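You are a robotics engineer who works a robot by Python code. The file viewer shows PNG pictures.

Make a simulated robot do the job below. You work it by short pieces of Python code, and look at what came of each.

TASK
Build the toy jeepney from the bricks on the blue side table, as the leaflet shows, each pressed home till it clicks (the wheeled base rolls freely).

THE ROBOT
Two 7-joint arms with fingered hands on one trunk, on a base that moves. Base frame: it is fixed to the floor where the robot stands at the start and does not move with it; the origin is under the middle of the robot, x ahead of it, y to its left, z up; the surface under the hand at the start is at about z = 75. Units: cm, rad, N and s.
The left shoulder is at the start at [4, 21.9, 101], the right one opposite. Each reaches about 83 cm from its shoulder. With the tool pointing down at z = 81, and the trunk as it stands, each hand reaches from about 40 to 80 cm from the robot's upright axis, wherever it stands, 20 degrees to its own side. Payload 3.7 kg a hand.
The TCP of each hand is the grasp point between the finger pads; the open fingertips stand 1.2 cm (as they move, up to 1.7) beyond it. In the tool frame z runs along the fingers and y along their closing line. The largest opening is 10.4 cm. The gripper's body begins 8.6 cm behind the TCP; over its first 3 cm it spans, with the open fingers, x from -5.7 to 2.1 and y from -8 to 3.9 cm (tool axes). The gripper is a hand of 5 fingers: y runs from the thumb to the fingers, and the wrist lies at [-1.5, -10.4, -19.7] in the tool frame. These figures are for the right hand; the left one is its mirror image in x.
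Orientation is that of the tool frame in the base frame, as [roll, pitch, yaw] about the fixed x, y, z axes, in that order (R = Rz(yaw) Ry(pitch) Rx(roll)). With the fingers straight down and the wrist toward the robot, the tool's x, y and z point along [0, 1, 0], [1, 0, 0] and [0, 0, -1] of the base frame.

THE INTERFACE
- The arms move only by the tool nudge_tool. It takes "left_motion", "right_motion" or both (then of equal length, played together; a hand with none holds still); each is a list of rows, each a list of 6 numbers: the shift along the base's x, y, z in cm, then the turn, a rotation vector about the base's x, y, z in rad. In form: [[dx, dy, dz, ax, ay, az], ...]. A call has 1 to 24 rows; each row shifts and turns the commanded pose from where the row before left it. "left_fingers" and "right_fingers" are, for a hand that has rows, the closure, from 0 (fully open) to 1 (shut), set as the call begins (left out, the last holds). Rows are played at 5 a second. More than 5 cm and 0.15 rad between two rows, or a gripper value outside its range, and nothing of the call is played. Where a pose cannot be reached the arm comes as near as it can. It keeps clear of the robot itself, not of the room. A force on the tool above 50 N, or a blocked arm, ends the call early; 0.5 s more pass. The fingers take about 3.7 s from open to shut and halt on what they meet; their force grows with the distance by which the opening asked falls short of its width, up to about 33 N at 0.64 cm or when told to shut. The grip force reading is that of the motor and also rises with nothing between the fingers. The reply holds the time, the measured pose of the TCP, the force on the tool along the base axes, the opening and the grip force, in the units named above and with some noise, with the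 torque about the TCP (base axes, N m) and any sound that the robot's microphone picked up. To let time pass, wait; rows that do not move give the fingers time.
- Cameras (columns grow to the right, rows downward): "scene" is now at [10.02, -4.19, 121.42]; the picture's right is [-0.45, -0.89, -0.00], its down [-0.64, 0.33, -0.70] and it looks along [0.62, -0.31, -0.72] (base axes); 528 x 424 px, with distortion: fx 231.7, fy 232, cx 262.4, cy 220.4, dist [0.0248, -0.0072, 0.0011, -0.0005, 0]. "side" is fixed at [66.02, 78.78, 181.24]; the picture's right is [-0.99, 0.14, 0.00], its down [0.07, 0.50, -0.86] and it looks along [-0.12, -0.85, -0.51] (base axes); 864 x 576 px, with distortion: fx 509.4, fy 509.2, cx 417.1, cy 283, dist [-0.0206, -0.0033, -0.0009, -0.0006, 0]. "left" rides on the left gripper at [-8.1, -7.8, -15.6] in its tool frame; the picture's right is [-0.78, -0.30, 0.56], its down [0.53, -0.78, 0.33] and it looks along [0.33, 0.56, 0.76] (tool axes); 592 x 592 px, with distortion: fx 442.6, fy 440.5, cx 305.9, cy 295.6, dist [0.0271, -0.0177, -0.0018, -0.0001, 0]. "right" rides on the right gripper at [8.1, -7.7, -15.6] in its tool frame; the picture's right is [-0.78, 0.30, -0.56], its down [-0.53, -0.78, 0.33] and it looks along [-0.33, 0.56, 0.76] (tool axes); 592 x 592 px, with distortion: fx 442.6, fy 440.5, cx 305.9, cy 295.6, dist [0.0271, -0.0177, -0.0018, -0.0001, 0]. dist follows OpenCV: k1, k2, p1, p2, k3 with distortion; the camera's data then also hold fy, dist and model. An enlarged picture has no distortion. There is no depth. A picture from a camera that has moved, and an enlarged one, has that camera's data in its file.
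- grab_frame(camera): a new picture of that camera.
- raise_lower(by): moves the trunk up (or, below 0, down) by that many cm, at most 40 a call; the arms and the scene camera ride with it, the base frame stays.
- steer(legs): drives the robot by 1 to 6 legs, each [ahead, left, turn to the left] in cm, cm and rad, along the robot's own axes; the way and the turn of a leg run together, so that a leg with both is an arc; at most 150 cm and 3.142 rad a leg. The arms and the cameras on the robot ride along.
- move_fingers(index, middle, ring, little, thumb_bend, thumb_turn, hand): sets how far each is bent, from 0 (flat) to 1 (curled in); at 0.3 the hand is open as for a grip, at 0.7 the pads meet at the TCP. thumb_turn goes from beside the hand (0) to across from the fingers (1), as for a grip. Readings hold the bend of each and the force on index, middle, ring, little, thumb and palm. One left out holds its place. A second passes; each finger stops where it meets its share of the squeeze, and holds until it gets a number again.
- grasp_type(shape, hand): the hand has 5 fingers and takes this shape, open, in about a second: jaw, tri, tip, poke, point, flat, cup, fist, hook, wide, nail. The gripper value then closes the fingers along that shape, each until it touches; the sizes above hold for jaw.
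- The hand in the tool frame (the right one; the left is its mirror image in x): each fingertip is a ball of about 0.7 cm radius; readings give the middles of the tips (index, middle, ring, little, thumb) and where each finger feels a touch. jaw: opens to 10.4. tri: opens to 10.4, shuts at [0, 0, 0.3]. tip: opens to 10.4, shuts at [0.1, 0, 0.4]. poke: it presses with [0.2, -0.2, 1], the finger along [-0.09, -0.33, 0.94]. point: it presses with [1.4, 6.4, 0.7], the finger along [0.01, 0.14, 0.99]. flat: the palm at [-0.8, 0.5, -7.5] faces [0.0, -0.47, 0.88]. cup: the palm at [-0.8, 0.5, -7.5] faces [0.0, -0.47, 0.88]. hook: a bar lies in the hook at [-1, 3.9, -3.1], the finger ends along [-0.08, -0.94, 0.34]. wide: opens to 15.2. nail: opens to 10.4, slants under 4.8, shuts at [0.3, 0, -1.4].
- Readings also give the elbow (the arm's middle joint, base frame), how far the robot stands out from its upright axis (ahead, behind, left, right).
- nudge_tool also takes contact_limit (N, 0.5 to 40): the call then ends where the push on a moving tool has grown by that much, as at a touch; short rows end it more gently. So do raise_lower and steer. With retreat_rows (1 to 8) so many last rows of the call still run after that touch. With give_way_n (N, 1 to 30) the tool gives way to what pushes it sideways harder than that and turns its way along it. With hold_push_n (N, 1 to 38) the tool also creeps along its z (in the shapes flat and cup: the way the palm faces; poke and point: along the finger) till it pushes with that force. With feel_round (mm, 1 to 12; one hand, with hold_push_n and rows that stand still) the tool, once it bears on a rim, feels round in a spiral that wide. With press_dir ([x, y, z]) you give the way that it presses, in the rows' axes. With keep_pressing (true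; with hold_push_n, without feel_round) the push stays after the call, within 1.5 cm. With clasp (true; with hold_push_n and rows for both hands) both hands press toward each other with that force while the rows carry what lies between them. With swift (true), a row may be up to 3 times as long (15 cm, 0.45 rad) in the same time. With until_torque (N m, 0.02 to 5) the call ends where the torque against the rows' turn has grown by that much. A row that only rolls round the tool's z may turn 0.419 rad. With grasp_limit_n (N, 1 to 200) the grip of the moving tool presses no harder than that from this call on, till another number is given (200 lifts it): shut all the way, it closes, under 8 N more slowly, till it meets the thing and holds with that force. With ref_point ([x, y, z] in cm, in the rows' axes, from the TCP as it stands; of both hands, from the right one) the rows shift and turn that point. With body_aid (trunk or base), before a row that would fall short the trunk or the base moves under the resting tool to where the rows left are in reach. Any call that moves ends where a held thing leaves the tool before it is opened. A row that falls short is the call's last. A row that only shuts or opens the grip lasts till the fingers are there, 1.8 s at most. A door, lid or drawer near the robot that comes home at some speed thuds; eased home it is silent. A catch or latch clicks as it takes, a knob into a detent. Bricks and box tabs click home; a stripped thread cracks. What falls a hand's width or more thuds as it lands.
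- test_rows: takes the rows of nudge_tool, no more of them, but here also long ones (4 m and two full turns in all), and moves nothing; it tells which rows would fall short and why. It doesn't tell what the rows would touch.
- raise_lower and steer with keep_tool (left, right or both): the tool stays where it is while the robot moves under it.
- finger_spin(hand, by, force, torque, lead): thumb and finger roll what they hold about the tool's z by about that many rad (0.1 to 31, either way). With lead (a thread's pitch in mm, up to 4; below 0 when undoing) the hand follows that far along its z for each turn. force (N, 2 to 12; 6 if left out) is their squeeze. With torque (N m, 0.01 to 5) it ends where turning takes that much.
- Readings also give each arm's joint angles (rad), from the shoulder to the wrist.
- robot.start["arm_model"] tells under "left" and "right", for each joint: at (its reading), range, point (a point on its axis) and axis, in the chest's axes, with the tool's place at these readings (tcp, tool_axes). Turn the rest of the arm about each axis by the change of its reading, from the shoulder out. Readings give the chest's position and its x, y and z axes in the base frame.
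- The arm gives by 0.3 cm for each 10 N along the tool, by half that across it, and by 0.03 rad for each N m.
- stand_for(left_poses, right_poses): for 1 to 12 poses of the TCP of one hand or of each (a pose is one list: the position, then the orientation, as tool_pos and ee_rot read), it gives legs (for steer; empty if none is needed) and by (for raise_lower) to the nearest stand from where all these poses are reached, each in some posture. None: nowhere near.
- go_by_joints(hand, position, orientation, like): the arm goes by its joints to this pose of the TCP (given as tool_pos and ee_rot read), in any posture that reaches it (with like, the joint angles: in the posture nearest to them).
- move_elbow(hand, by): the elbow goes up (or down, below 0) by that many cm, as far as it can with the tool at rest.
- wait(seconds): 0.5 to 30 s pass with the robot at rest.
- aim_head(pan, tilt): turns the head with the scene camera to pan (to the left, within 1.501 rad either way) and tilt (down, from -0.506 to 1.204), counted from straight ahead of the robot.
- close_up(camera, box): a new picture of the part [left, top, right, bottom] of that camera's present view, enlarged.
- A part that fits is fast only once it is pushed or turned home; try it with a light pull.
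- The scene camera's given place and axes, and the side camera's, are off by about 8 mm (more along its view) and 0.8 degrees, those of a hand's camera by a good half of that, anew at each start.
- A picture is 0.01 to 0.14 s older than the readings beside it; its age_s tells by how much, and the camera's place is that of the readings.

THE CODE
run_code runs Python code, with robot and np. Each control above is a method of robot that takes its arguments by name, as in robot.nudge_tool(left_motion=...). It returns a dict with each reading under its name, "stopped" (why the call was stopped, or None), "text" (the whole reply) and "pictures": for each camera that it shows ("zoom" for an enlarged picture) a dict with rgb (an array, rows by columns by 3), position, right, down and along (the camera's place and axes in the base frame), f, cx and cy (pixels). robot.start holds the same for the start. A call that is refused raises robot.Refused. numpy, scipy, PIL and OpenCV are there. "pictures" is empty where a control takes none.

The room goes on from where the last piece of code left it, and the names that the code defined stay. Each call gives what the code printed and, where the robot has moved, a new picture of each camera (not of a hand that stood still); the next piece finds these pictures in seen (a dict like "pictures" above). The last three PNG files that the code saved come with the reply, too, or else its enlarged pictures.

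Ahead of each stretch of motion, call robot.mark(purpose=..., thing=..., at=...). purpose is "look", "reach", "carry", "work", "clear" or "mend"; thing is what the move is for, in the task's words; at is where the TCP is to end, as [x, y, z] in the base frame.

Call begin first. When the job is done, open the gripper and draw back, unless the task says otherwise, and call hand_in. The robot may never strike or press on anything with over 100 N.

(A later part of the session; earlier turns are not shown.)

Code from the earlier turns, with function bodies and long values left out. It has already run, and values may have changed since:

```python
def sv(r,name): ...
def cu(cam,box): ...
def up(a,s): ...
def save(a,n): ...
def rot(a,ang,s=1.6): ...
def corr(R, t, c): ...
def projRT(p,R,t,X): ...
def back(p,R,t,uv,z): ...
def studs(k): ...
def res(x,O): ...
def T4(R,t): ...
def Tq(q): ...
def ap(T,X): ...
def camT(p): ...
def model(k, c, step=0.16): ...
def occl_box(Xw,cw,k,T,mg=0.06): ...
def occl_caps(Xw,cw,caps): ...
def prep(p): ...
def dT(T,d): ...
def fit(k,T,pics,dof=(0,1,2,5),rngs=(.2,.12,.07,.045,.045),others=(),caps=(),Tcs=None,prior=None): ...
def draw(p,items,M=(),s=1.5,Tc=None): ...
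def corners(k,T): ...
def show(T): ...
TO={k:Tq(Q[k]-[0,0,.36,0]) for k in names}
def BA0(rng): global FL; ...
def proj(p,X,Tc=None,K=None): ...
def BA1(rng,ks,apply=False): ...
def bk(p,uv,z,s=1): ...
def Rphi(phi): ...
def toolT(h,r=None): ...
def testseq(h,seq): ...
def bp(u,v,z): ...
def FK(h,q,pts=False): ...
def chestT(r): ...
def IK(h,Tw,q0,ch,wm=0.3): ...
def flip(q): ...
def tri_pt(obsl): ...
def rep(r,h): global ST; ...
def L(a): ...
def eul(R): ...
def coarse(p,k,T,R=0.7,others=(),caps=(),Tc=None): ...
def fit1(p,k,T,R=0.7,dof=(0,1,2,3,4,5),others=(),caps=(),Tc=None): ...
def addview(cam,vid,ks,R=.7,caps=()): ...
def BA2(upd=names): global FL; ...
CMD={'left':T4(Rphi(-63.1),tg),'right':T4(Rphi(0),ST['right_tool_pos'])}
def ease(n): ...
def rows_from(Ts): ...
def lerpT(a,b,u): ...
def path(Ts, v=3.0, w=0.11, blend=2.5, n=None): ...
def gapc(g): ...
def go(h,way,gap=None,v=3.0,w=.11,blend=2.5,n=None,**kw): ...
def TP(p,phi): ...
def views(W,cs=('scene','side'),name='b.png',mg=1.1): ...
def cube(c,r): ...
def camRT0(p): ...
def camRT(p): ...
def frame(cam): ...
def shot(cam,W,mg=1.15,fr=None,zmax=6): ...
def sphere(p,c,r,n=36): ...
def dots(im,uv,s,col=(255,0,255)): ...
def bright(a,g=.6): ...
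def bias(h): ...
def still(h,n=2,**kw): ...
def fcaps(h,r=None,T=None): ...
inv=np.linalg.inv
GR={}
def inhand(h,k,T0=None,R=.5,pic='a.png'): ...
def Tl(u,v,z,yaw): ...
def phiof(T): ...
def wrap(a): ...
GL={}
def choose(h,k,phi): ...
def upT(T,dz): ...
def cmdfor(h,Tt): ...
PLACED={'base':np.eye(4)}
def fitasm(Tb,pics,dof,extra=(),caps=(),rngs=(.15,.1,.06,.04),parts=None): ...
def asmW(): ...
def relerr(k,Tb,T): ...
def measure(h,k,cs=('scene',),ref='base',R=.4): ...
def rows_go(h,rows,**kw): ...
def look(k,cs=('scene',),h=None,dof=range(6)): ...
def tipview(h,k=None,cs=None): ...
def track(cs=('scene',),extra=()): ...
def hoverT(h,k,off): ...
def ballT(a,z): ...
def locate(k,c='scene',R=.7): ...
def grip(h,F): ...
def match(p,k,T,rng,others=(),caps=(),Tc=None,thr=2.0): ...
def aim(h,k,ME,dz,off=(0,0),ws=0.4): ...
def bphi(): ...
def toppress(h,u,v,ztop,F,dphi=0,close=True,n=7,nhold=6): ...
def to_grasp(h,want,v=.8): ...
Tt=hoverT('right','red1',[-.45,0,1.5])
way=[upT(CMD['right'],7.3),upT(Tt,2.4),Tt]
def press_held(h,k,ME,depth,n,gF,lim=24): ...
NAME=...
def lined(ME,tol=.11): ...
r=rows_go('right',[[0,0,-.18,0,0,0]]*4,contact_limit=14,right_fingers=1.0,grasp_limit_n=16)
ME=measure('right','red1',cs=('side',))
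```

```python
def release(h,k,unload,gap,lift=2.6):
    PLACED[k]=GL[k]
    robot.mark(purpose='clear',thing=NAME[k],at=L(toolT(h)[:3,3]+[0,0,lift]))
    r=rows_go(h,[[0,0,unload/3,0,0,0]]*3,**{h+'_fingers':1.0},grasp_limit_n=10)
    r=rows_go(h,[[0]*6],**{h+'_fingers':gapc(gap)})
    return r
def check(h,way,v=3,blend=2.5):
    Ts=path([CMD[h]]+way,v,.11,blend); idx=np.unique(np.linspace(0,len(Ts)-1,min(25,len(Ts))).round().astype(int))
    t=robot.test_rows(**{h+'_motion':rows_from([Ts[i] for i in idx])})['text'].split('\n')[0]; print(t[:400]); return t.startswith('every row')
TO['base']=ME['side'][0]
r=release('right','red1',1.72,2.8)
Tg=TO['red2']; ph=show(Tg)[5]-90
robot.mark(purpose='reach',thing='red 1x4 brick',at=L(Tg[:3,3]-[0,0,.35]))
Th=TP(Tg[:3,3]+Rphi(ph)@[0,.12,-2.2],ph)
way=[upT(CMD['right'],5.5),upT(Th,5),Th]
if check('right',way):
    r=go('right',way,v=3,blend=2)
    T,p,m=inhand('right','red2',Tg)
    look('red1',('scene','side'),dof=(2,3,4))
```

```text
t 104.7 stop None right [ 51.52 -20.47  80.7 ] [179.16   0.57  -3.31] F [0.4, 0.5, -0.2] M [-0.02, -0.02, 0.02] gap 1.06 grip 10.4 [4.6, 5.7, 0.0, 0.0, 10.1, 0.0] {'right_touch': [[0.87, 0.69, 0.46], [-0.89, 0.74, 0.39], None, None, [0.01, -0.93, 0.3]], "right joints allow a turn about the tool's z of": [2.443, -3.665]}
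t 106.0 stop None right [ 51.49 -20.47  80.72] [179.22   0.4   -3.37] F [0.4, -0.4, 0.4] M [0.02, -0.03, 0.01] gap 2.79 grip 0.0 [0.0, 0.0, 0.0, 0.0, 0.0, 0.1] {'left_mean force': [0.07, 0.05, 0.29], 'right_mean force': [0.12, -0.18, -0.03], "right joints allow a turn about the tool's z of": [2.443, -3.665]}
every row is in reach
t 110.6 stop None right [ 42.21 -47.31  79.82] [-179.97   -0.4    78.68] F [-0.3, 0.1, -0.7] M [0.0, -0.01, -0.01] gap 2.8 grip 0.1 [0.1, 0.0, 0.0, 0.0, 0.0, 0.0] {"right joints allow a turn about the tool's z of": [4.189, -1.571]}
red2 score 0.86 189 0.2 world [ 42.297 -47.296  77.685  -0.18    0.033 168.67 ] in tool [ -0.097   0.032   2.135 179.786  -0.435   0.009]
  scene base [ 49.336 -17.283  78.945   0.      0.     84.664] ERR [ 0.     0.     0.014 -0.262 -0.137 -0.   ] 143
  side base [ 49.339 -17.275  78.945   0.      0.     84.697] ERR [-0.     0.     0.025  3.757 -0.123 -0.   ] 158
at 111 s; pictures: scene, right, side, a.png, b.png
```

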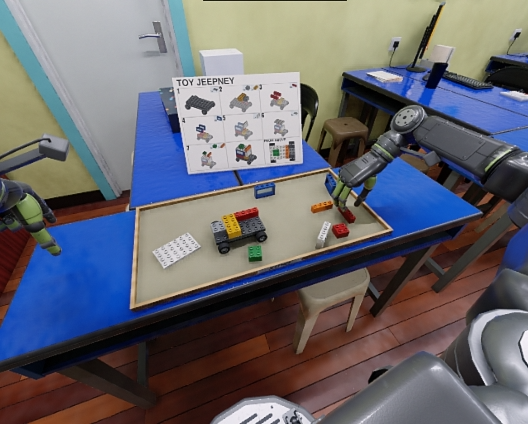

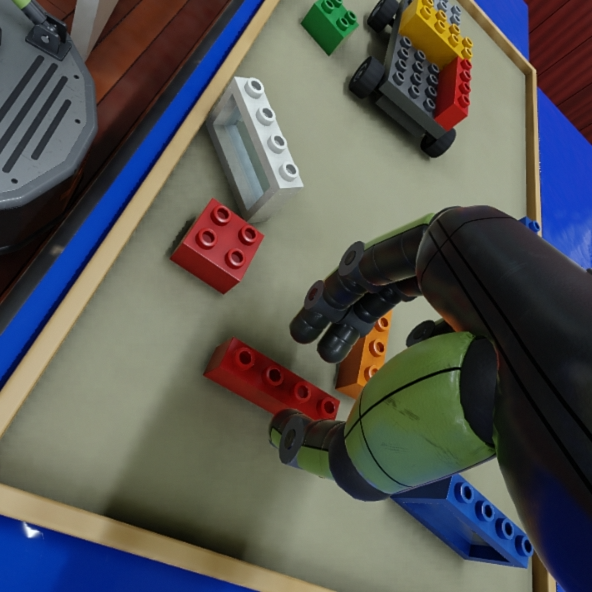

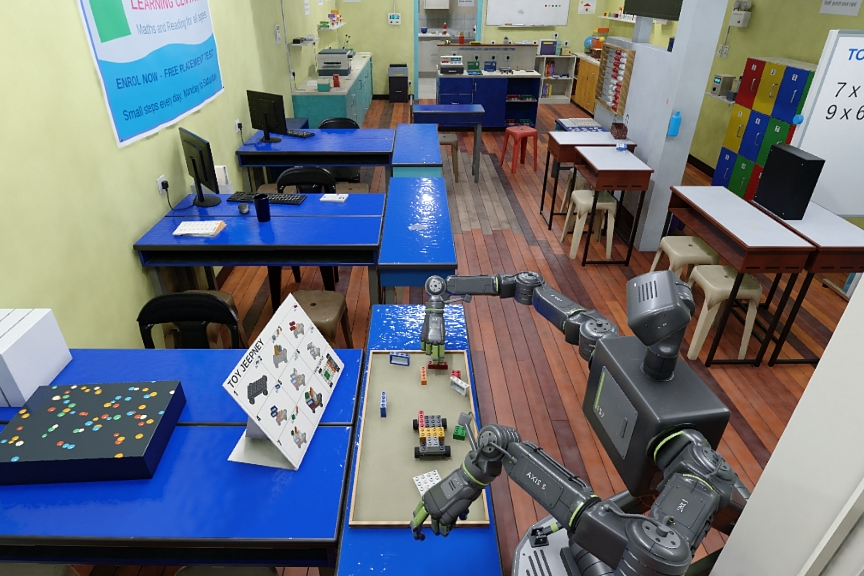

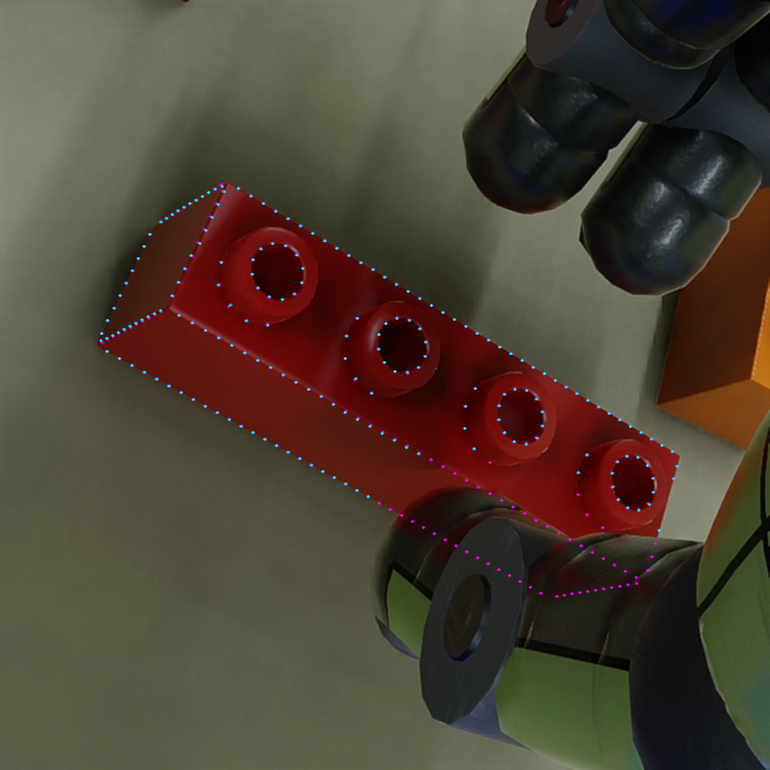

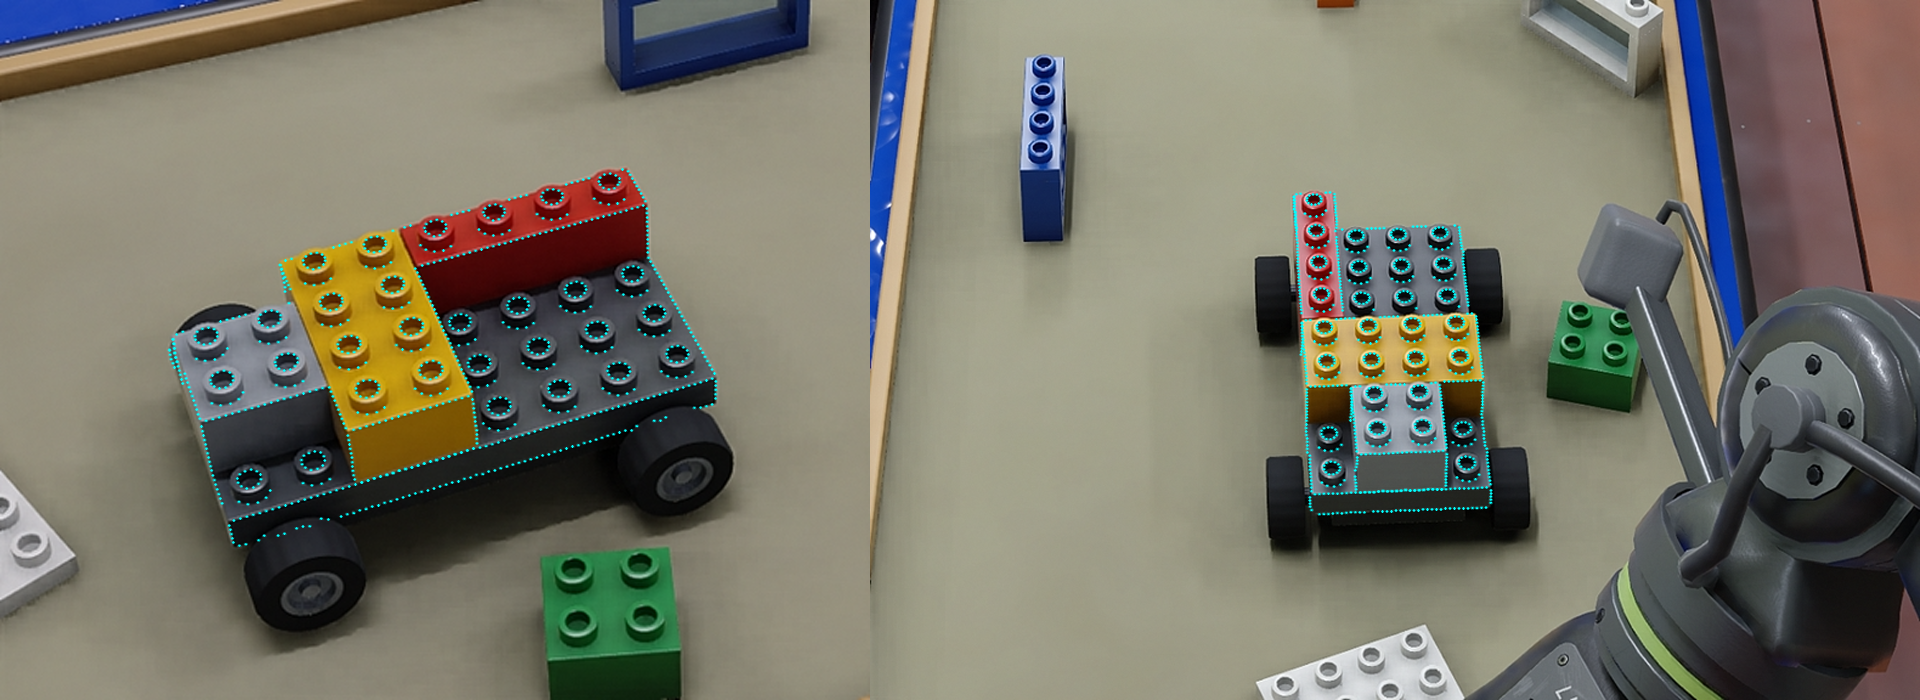

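```python
def pick(h,k,want,F=10,mind=.27):
    r=to_grasp(h,want); T,p,m=inhand(h,k,TO[k],pic=None)
    assert not r['stopped']
    if GR[h][2,3]>-mind: r=rows_go(h,[[0,0,want[2]-GR[h][2,3],0,0,0]])
    r=grip(h,F); T,p,m=inhand(h,k,TO[k]); g=show(GR[h])
    assert abs(wrap(g[3]-180))<4 and abs(g[4])<4 and r[h+'_grip_force']>.7*F and g[2]<-mind+.03
pick('right','red2',[0,-.12,-.36])
choose('right','red2',-5)
Tt=hoverT('right','red2',[-.4,0,1.3])
robot.mark(purpose='carry',thing='red 1x4 brick',at=L(hoverT('right','red2',[0,0,0])[:3,3]))
way=[upT(CMD['right'],7.5),upT(Tt,2.8),Tt]
if check('right',way):
    r=go('right',way,v=2.6,blend=2)
    ME=measure('right','red2',cs=('side',))
```

```text
t 112.1 stop None right [ 42.33 -47.25  77.34] [-179.79    0.06   78.79] F [-0.6, 1.0, 0.2] M [0.03, -0.02, 0.03] gap 2.8 grip 0.0 [0.1, 0.1, 0.0, 0.1, 0.0, 0.1] {"right joints allow a turn about the tool's z of": [4.014, -1.745]}
red2 score 0.81 172 0.21 world [ 42.238 -47.335  77.693  -0.158  -0.041 168.773] in tool [  0.074  -0.102  -0.352 179.636   0.098   0.02 ]
t 113.8 stop None right [ 42.32 -47.23  77.37] [-179.79    0.17   78.79] F [-0.7, 0.6, -0.4] M [0.02, -0.01, 0.01] gap 1.05 grip 9.6 [4.1, 5.7, 0.1, 0.1, 9.4, 0.1] {'left_mean force': [-0.04, -0.03, -0.17], 'right_mean force': [0.03, 0.24, 0.22], 'right_touch': [[0.88, 0.66, 0.39], [-0.9, 0.68, 0.38], None, None, [0.05, -0.85, 0.38]], "right joints allow a turn about the tool's z of": [4.014, -1.745]}
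red2 score 0.52 144 0.27 world [ 42.204 -47.323  77.777   2.337   0.482 166.042] in tool [   0.094   -0.116   -0.407 -177.861   -0.3      2.752]
every row is in reach
t 118.3 stop None right [ 46.64 -20.72  81.74] [177.56   0.11  -2.39] F [1.2, 0.3, -0.6] M [0.02, 0.01, 0.02] gap 0.92 grip 10.3 [3.7, 5.9, 0.0, 0.0, 9.5, 0.1] {'right_touch': [[0.96, 0.78, 0.42], [-0.87, 0.61, 0.39], None, None, [0.02, -0.87, 0.25]], "right joints allow a turn about the tool's z of": [1.92, -3.84]}
red2 score 0.81 142 0.22 world [ 46.435 -20.622  82.082  -0.866  -0.636  86.271] in tool [   0.088   -0.194   -0.351 -178.424    0.693    1.365]
 hand cam: base [ 49.202 -17.24   78.973   0.333   0.506  84.461] 0.8 ERR [-0.461  0.046  1.143 -1.197 -1.15   1.805]
  side : base [ 49.339 -17.275  78.945   0.      0.     84.685] ERR [-0.493  0.085  1.143 -1.199 -1.148  1.626] 145
at 118 s; pictures: scene, right, side, a.png, b.png
```

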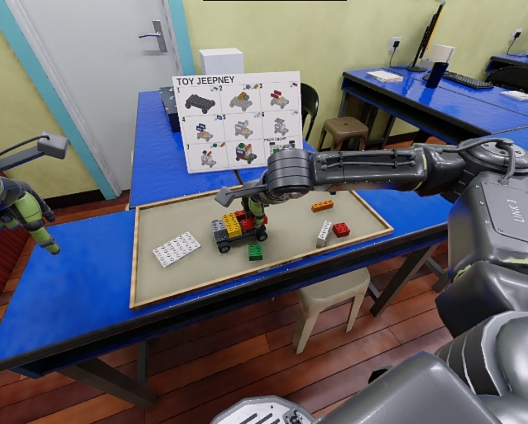

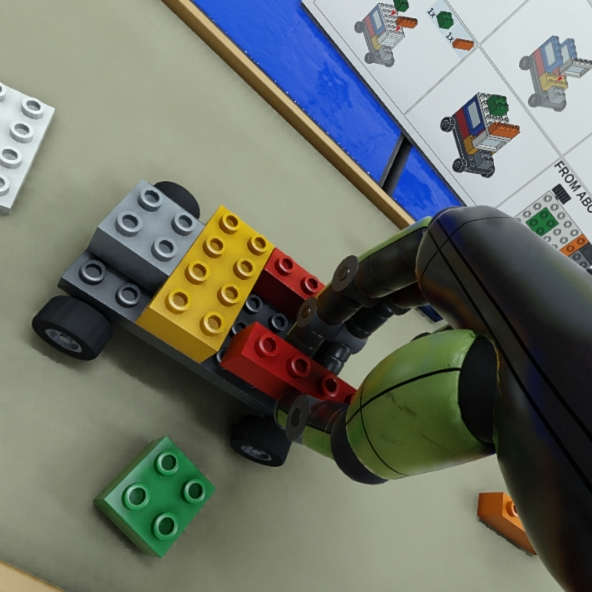

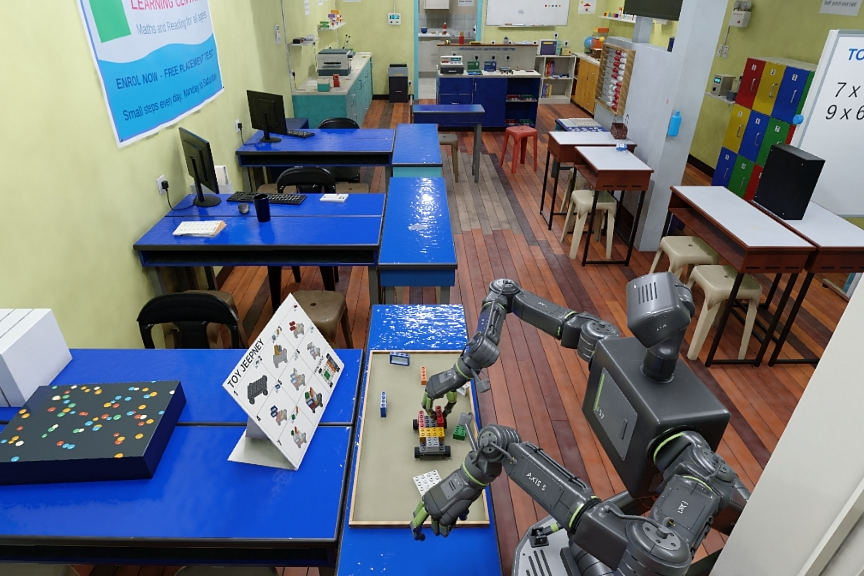

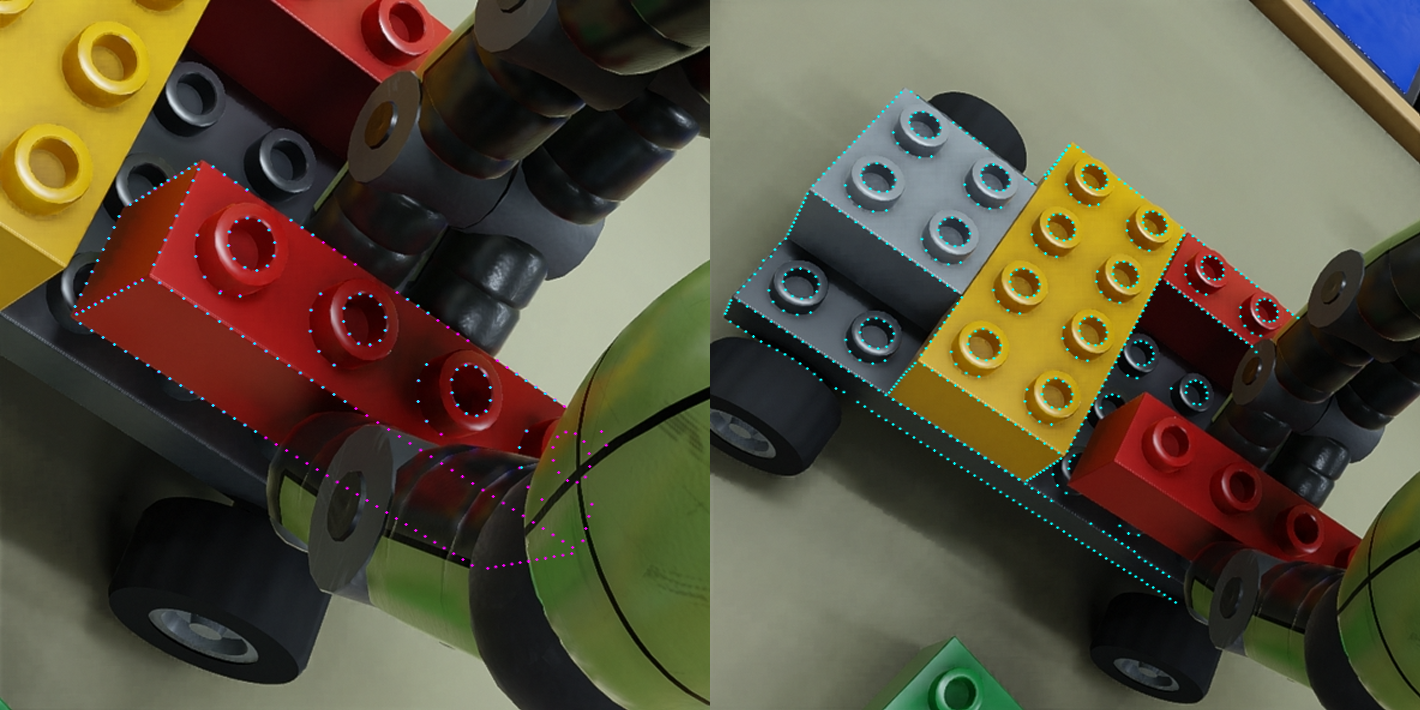

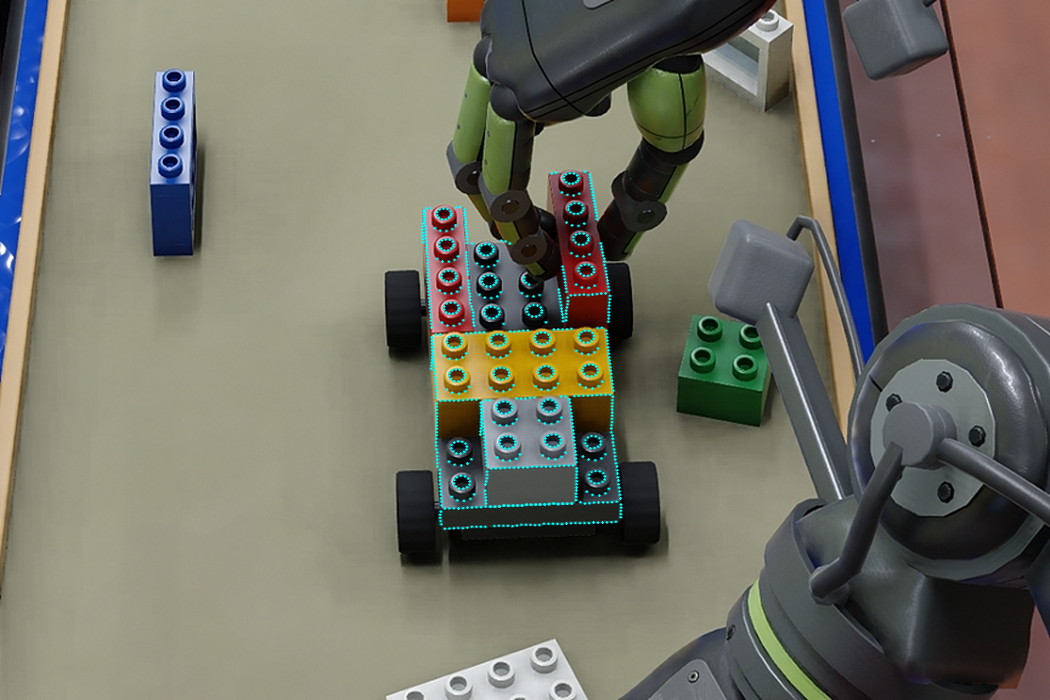

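```python
def inhand(h,k,T0=None,R=.5,pic='a.png'):
    T0=toolT(h)@GR[h] if T0 is None else T0; oth=[(k2,TO['base']@T2) for k2,T2 in PLACED.items()]
    p=shot(h,corners(k,T0),1.25); T,m,s=fit1(p,k,T0,R,others=oth,caps=fcaps(h))
    T,M=fit(k,T,[p],range(6),(.15,.1,.06,.04,.03),oth,caps=fcaps(h)); m=M[0]
    GR[h]=inv(toolT(h))@T; print(k,'score',round(s,2),len(m['off']),np.median(np.abs(m['off'])).round(2),'world',show(T),'in tool',show(GR[h]))
    if pic: save(draw(p,[(k,T)],[m],1.1),pic)
    return T,p,m
r=go('right',[aim('right','red2',ME,.55,(-.05,0))],n=3,contact_limit=4)
ME=measure('right','red2',cs=('side',))
if lined(ME):
    r=press_held('right','red2',ME,1.8,9,14)
    ME=measure('right','red2',cs=('side',))
```

```text
t 119.5 stop None right [ 46.79 -20.33  81.14] [178.71   0.92  -4.34] F [-0.8, -0.5, -0.5] M [0.0, -0.03, -0.01] gap 0.97 grip 10.0 [3.5, 6.6, 0.1, 0.0, 10.1, 0.0] {'right_touch': [[0.88, 0.73, 0.38], [-0.74, 0.67, 0.38], None, None, [0.03, -0.9, 0.29]], "right joints allow a turn about the tool's z of": [1.92, -4.014]}
red2 score 0.9 128 0.23 world [ 46.592 -20.22   81.487   0.103   0.289  84.241] in tool [   0.089   -0.198   -0.353 -178.58     0.596    1.431]
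 hand cam: base [ 49.257 -17.206  78.966   0.258   0.469  84.437] 0.82 ERR [-0.079 -0.028  0.563 -0.154 -0.181 -0.196]
  side : base [ 49.338 -17.274  78.945   0.      0.     84.678] ERR [-0.114 -0.004  0.563 -0.154 -0.181 -0.301] 140
t 121.6 stop None right [ 46.85 -20.29  80.7 ] [178.3    0.86  -4.29] F [-1.4, -0.1, 20.7] M [0.01, 0.07, 0.02] gap 1.28 grip 13.7 [7.3, 9.2, 0.0, 0.0, 18.4, 0.1] {'right_touch': [[0.9, 0.66, 0.25], [-0.87, 0.6, 0.34], None, None, [-0.06, -0.87, 0.36]], "right joints allow a turn about the tool's z of": [1.745, -4.014]}
red2 score 0.73 112 0.16 world [ 46.613 -20.181  81.379   0.432  -0.253  82.987] in tool [   0.081   -0.224   -0.687 -177.834    1.03     2.76 ]
 hand cam: base [ 49.199 -17.095  79.066   0.259   0.52   84.499] 0.77 ERR [-0.14  -0.111  0.353  0.176 -0.782 -1.508]
  side : base [ 49.337 -17.201  78.945   0.      0.     84.717] ERR [ 0.021 -0.102  0.353  0.173 -0.783 -1.914] 129
at 122 s; pictures: scene, right, side, a.png, b.png
```

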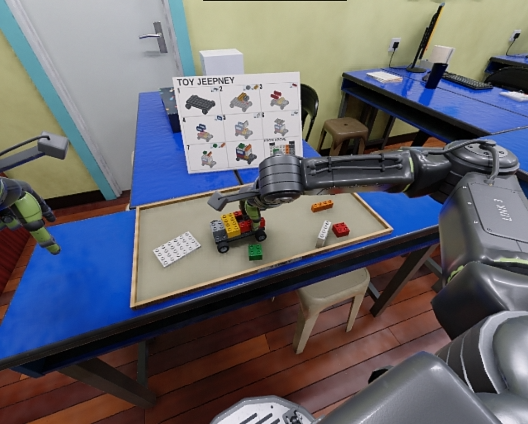

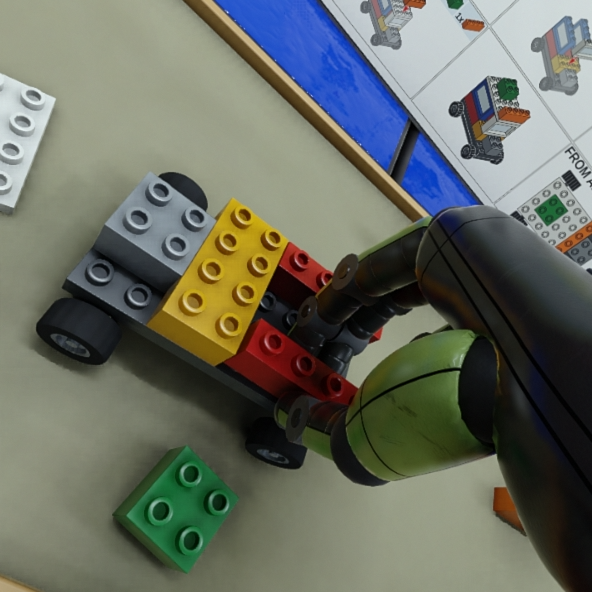

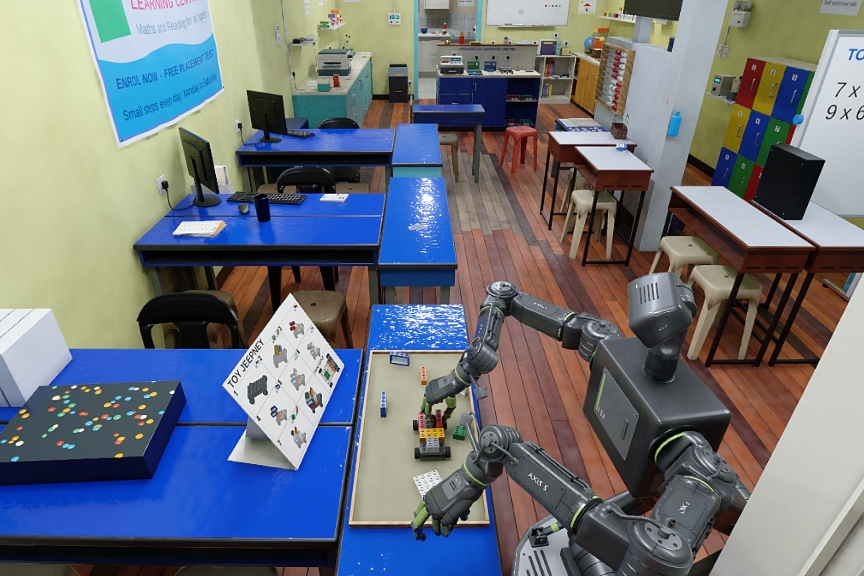

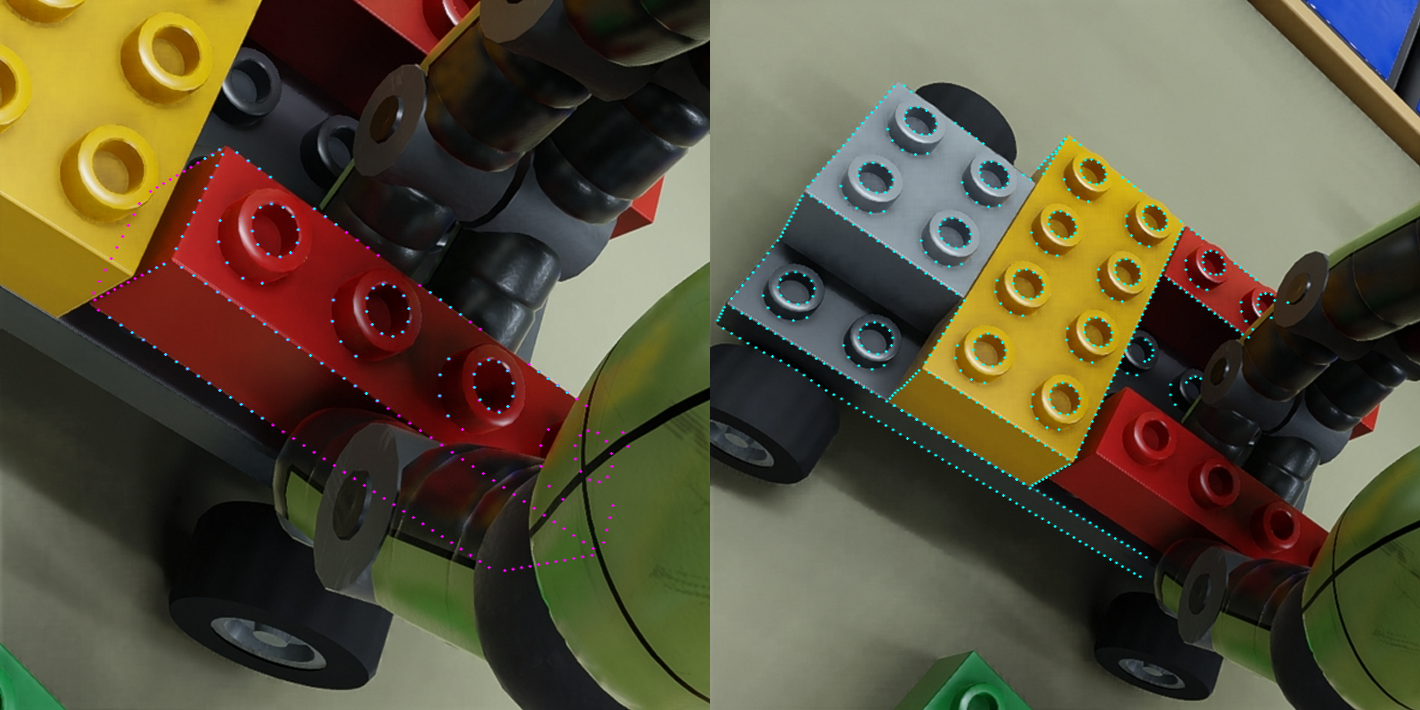

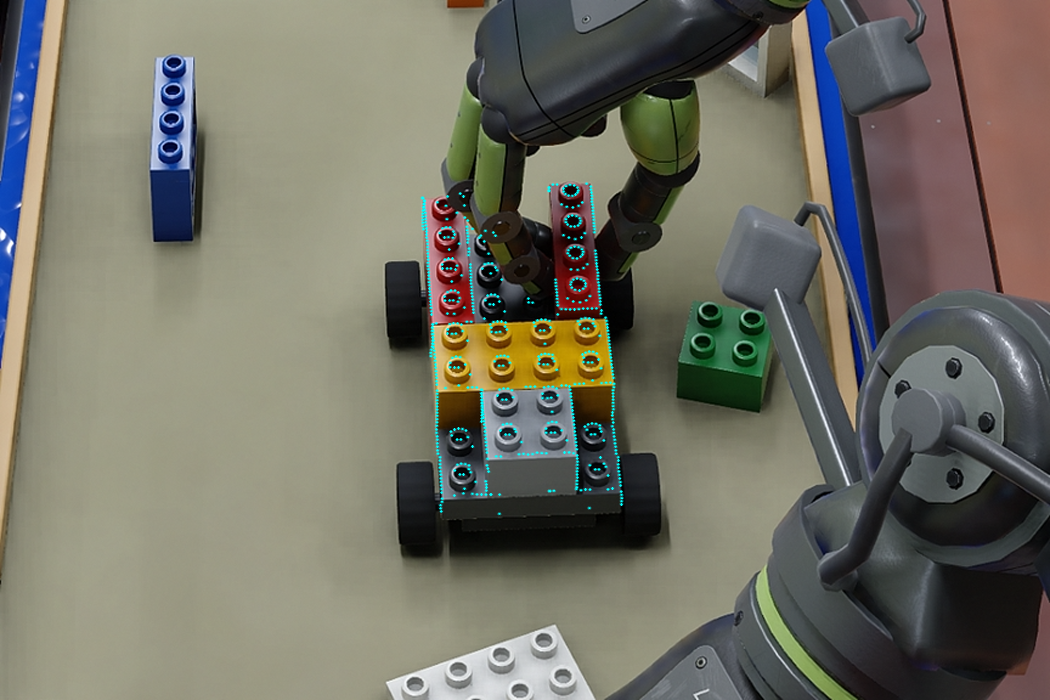

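```python
robot.mark(purpose='mend',thing='red 1x4 brick',at=L(toolT('right')[:3,3]))
r=rows_go('right',[[0,0,.5,0,0,0]]*3)
def measure(h,k,cs=('side',),ref='base',R=.5):
    caps=fcaps(h); T,p,m=inhand(h,k,R=.3,pic=None); im1=draw(p,[(k,T)],[m],1.1)
    pb=shot(h,asmW(),1.05); Tr,s=coarse(pb,ref,TO['base']@PLACED[ref],R,[(k,T)]+[(k2,TO['base']@T2) for k2,T2 in PLACED.items() if k2!=ref],caps)
    Tb,M=fitasm(Tr@inv(PLACED[ref]),[pb],range(6),[(k,T)],caps); e=relerr(k,Tb,T)
    print(' hand cam: base',show(Tb),round(s,2),'ERR',e)
    ims=[im1,draw(pb,[],M,1.1)]; out={'hand':(Tb,T,e)}
    for c in cs:
        (q,),M=track((c,),[(k,T)]); Tb2=TO['base']
        T2,M2=fit(k,Tb2@inv(Tb)@T,[q],(0,1,5),(.15,.1,.06,.05),[(k2,Tb2@Tx) for k2,Tx in PLACED.items()],caps); e2=relerr(k,Tb2,T2)
        print(' ',c,'ERR',e2,len(M2[0]['off'])); out[c]=(Tb2,T2,e2); s_=1.5 if c=='side' else 1.6; im=draw(q,[],M+M2,s_); y0=(im.shape[0]-651)//2;x0=(im.shape[1]-560)//2; ims.append(im[y0:y0+651,x0:x0+560])
    save(np.hstack(ims[:3]),'a.png')
    return out
ME=measure('right','red2')
```

```text
t 122.5 stop None right [ 46.78 -20.3   80.82] [179.11   0.97  -4.29] F [1.6, 0.1, 0.0] M [0.01, 0.02, 0.01] gap 1.21 grip 13.7 [6.0, 7.4, 0.1, 0.1, 13.3, 0.1] {'right_touch': [[0.97, 0.66, 0.35], [-0.92, 0.59, 0.39], None, None, [-0.05, -0.86, 0.29]], "right joints allow a turn about the tool's z of": [2.094, -4.014]}
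red2 score 0.88 118 0.18 world [ 46.587 -20.194  81.373   0.678  -0.333  82.918] in tool [   0.082   -0.192   -0.558 -178.382    1.262    2.817]
 hand cam: base [ 49.222 -17.109  79.055   0.321   0.373  84.523] 0.76 ERR [-0.137 -0.058  0.364  0.358 -0.72  -1.599]
base [ 49.354 -17.118  78.945   0.      0.     84.691] 0.79
  side ERR [-0.166 -0.051  0.364  0.356 -0.72  -1.872] 134
at 122 s; pictures: scene, side, a.png
```

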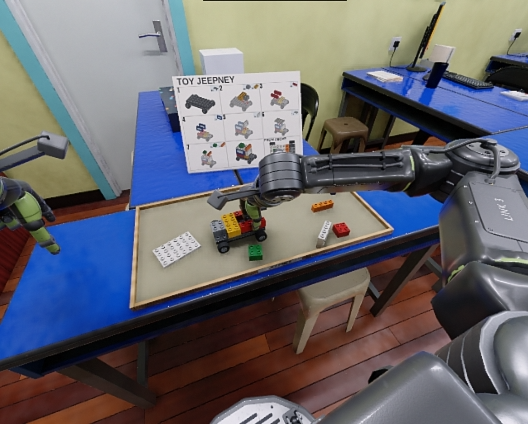

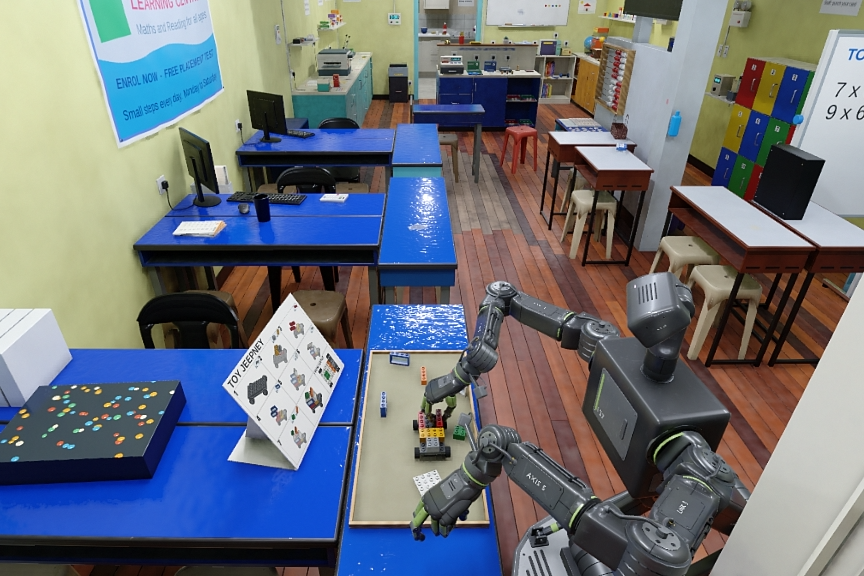

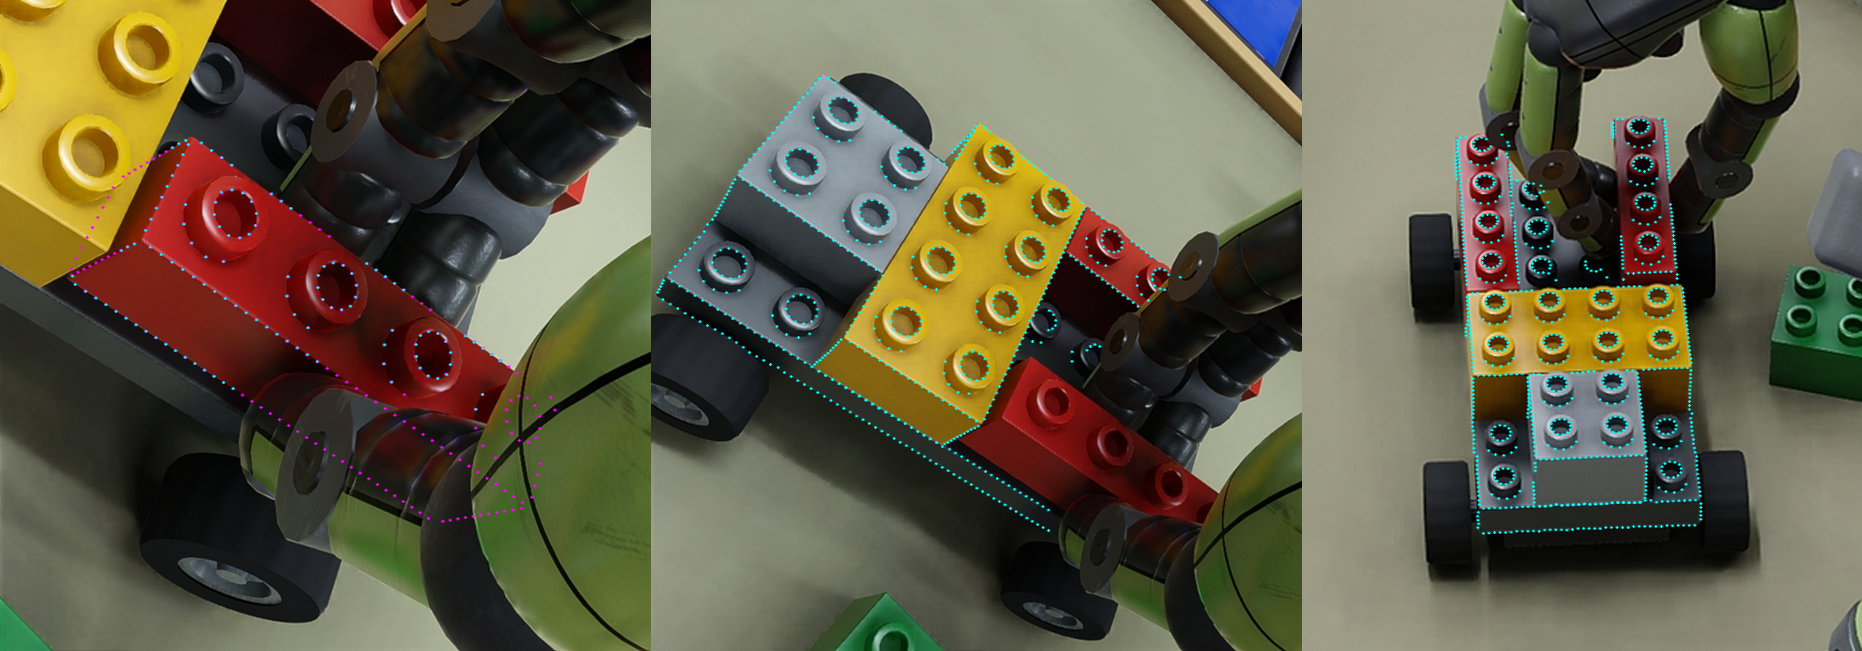

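```python
Tt=aim('right','red2',ME,.52,(0,0))
r=go('right',[upT(CMD['right'],.2),Tt],n=3,blend=.05)
ME=measure('right','red2')
def seat(h,k,ME,extra=.15):
    e=np.mean([v[2] for v in ME.values()],0); Rb=TO['base'][:3,:3]
    d=-Rb@np.array([e[0],e[1],0])*.7; robot.mark(purpose='work',thing=NAME[k],at=L(toolT(h)[:3,3]-[0,0,e[2]]))
    dz=e[2]+extra
    return rows_go(h,[[d[0],d[1],-.04,0,0,-np.radians(e[5])*.7]]+[[0,0,-(dz-.04)/3,0,0,0]]*3)
if lined(ME,.1):
    r=seat('right','red2',ME); ME=measure('right','red2')
```

```text
t 123.2 stop None right [ 46.72 -20.2   81.05] [178.71   1.78  -2.97] F [0.2, 0.2, -0.1] M [-0.02, 0.0, 0.01] gap 1.21 grip 14.2 [6.2, 7.2, 0.0, 0.1, 13.4, 0.0] {'right_touch': [[0.95, 0.74, 0.28], [-0.95, 0.64, 0.25], None, None, [0.01, -0.86, 0.34]], "right joints allow a turn about the tool's z of": [1.92, -4.014]}
red2 score 0.88 122 0.25 world [ 46.53  -20.099  81.579   0.654   0.098  84.298] in tool [   0.075   -0.183   -0.536 -177.968    1.614    2.772]
 hand cam: base [ 49.185 -17.124  78.988   0.239   0.738  84.635] 0.76 ERR [-0.043 -0.024  0.62   0.418 -0.643 -0.331]
base [ 49.354 -17.124  78.945   0.      0.     84.693] 0.8
  side ERR [-0.067 -0.008  0.62   0.416 -0.644 -0.739] 133
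t 124.1 stop None right [ 46.69 -20.02  80.75] [178.48   1.6   -2.45] F [-0.7, 0.5, 8.6] M [0.0, 0.01, 0.03] gap 1.22 grip 14.0 [6.4, 7.7, 0.1, 0.0, 15.2, 0.1] {'right_touch': [[0.97, 0.69, 0.26], [-0.9, 0.59, 0.32], None, None, [0.01, -0.88, 0.34]], "right joints allow a turn about the tool's z of": [2.094, -4.014]}
red2 score 0.86 125 0.21 world [ 46.472 -19.939  81.338  -0.903  -0.124  84.679] in tool [   0.055   -0.205   -0.596 -179.301    1.649    2.916]
 hand cam: base [ 49.249 -16.997  79.057   0.299   0.212  84.457] 0.79 ERR [-0.005  0.091  0.336 -1.202 -0.336  0.22 ]
base [ 49.361 -17.056  78.945   0.      0.     84.69 ] 0.79
  side ERR [-0.037  0.124  0.336 -1.202 -0.336  0.145] 131
at 124 s; pictures: scene, side, a.png
```

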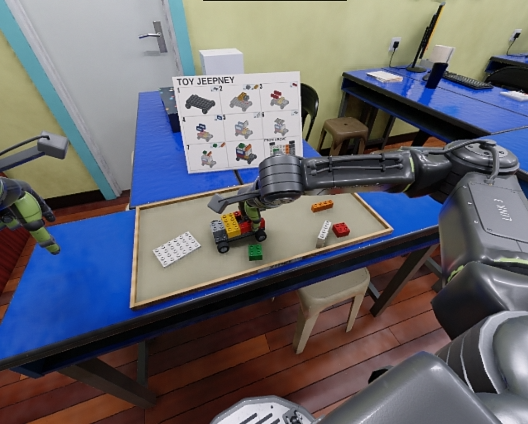

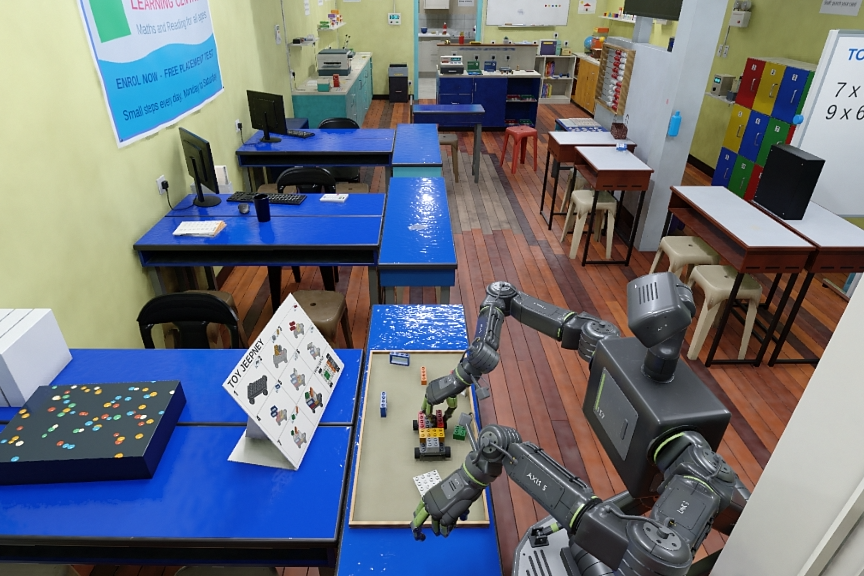

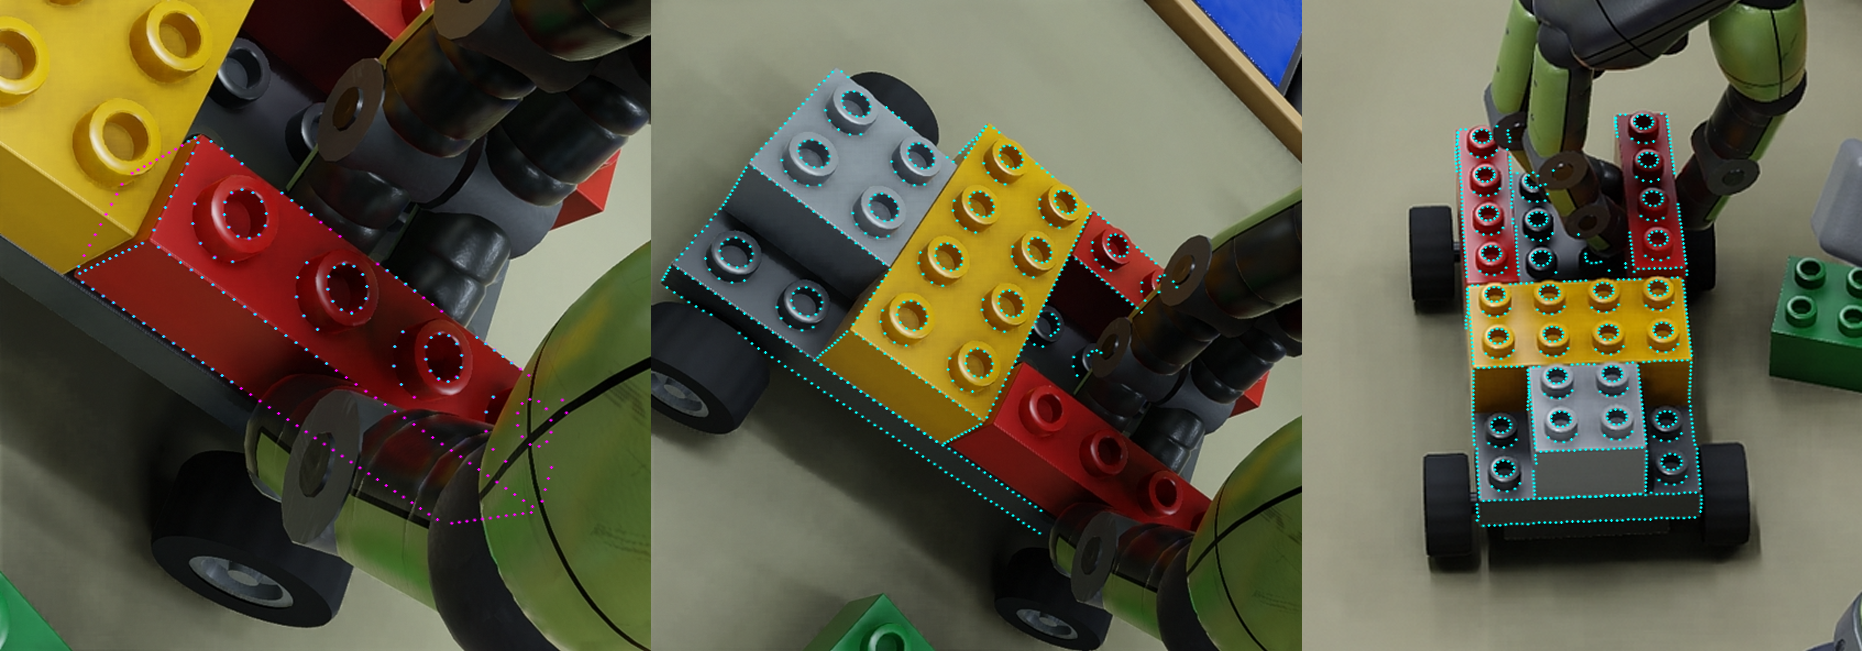

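```python
d=TO['base'][:3,:3]@np.array([0,-.06,0])
r=rows_go('right',[[d[0],d[1],0,0,0,0],[d[0],d[1],-.12,0,0,0],[0,0,-.22,0,0,0]])
ME=measure('right','red2')
```

```text
t 125.1 stop None right [ 46.72 -19.99  80.7 ] [178.3    1.72  -2.34] F [-3.1, -0.1, 12.3] M [0.0, -0.03, 0.01] gap 1.26 grip 13.9 [6.4, 7.9, 0.0, 0.0, 17.3, 0.0] {'right_touch': [[0.87, 0.77, 0.36], [-0.9, 0.54, 0.31], None, None, [-0.03, -0.87, 0.29]], "right joints allow a turn about the tool's z of": [2.094, -4.014]}
red2 score 0.9 122 0.2 world [ 46.469 -19.908  81.328  -1.382  -0.016  84.886] in tool [   0.053   -0.235   -0.637 -179.604    1.65     2.828]
 hand cam: base [ 49.256 -16.971  79.042   0.221   0.365  84.558] 0.81 ERR [-0.002  0.104  0.336 -1.604 -0.385  0.324]
base [ 49.365 -17.024  78.945   0.      0.     84.699] 0.79
  side ERR [-0.035  0.134  0.336 -1.604 -0.383  0.186] 130
at 125 s; pictures: scene, side, a.png
```

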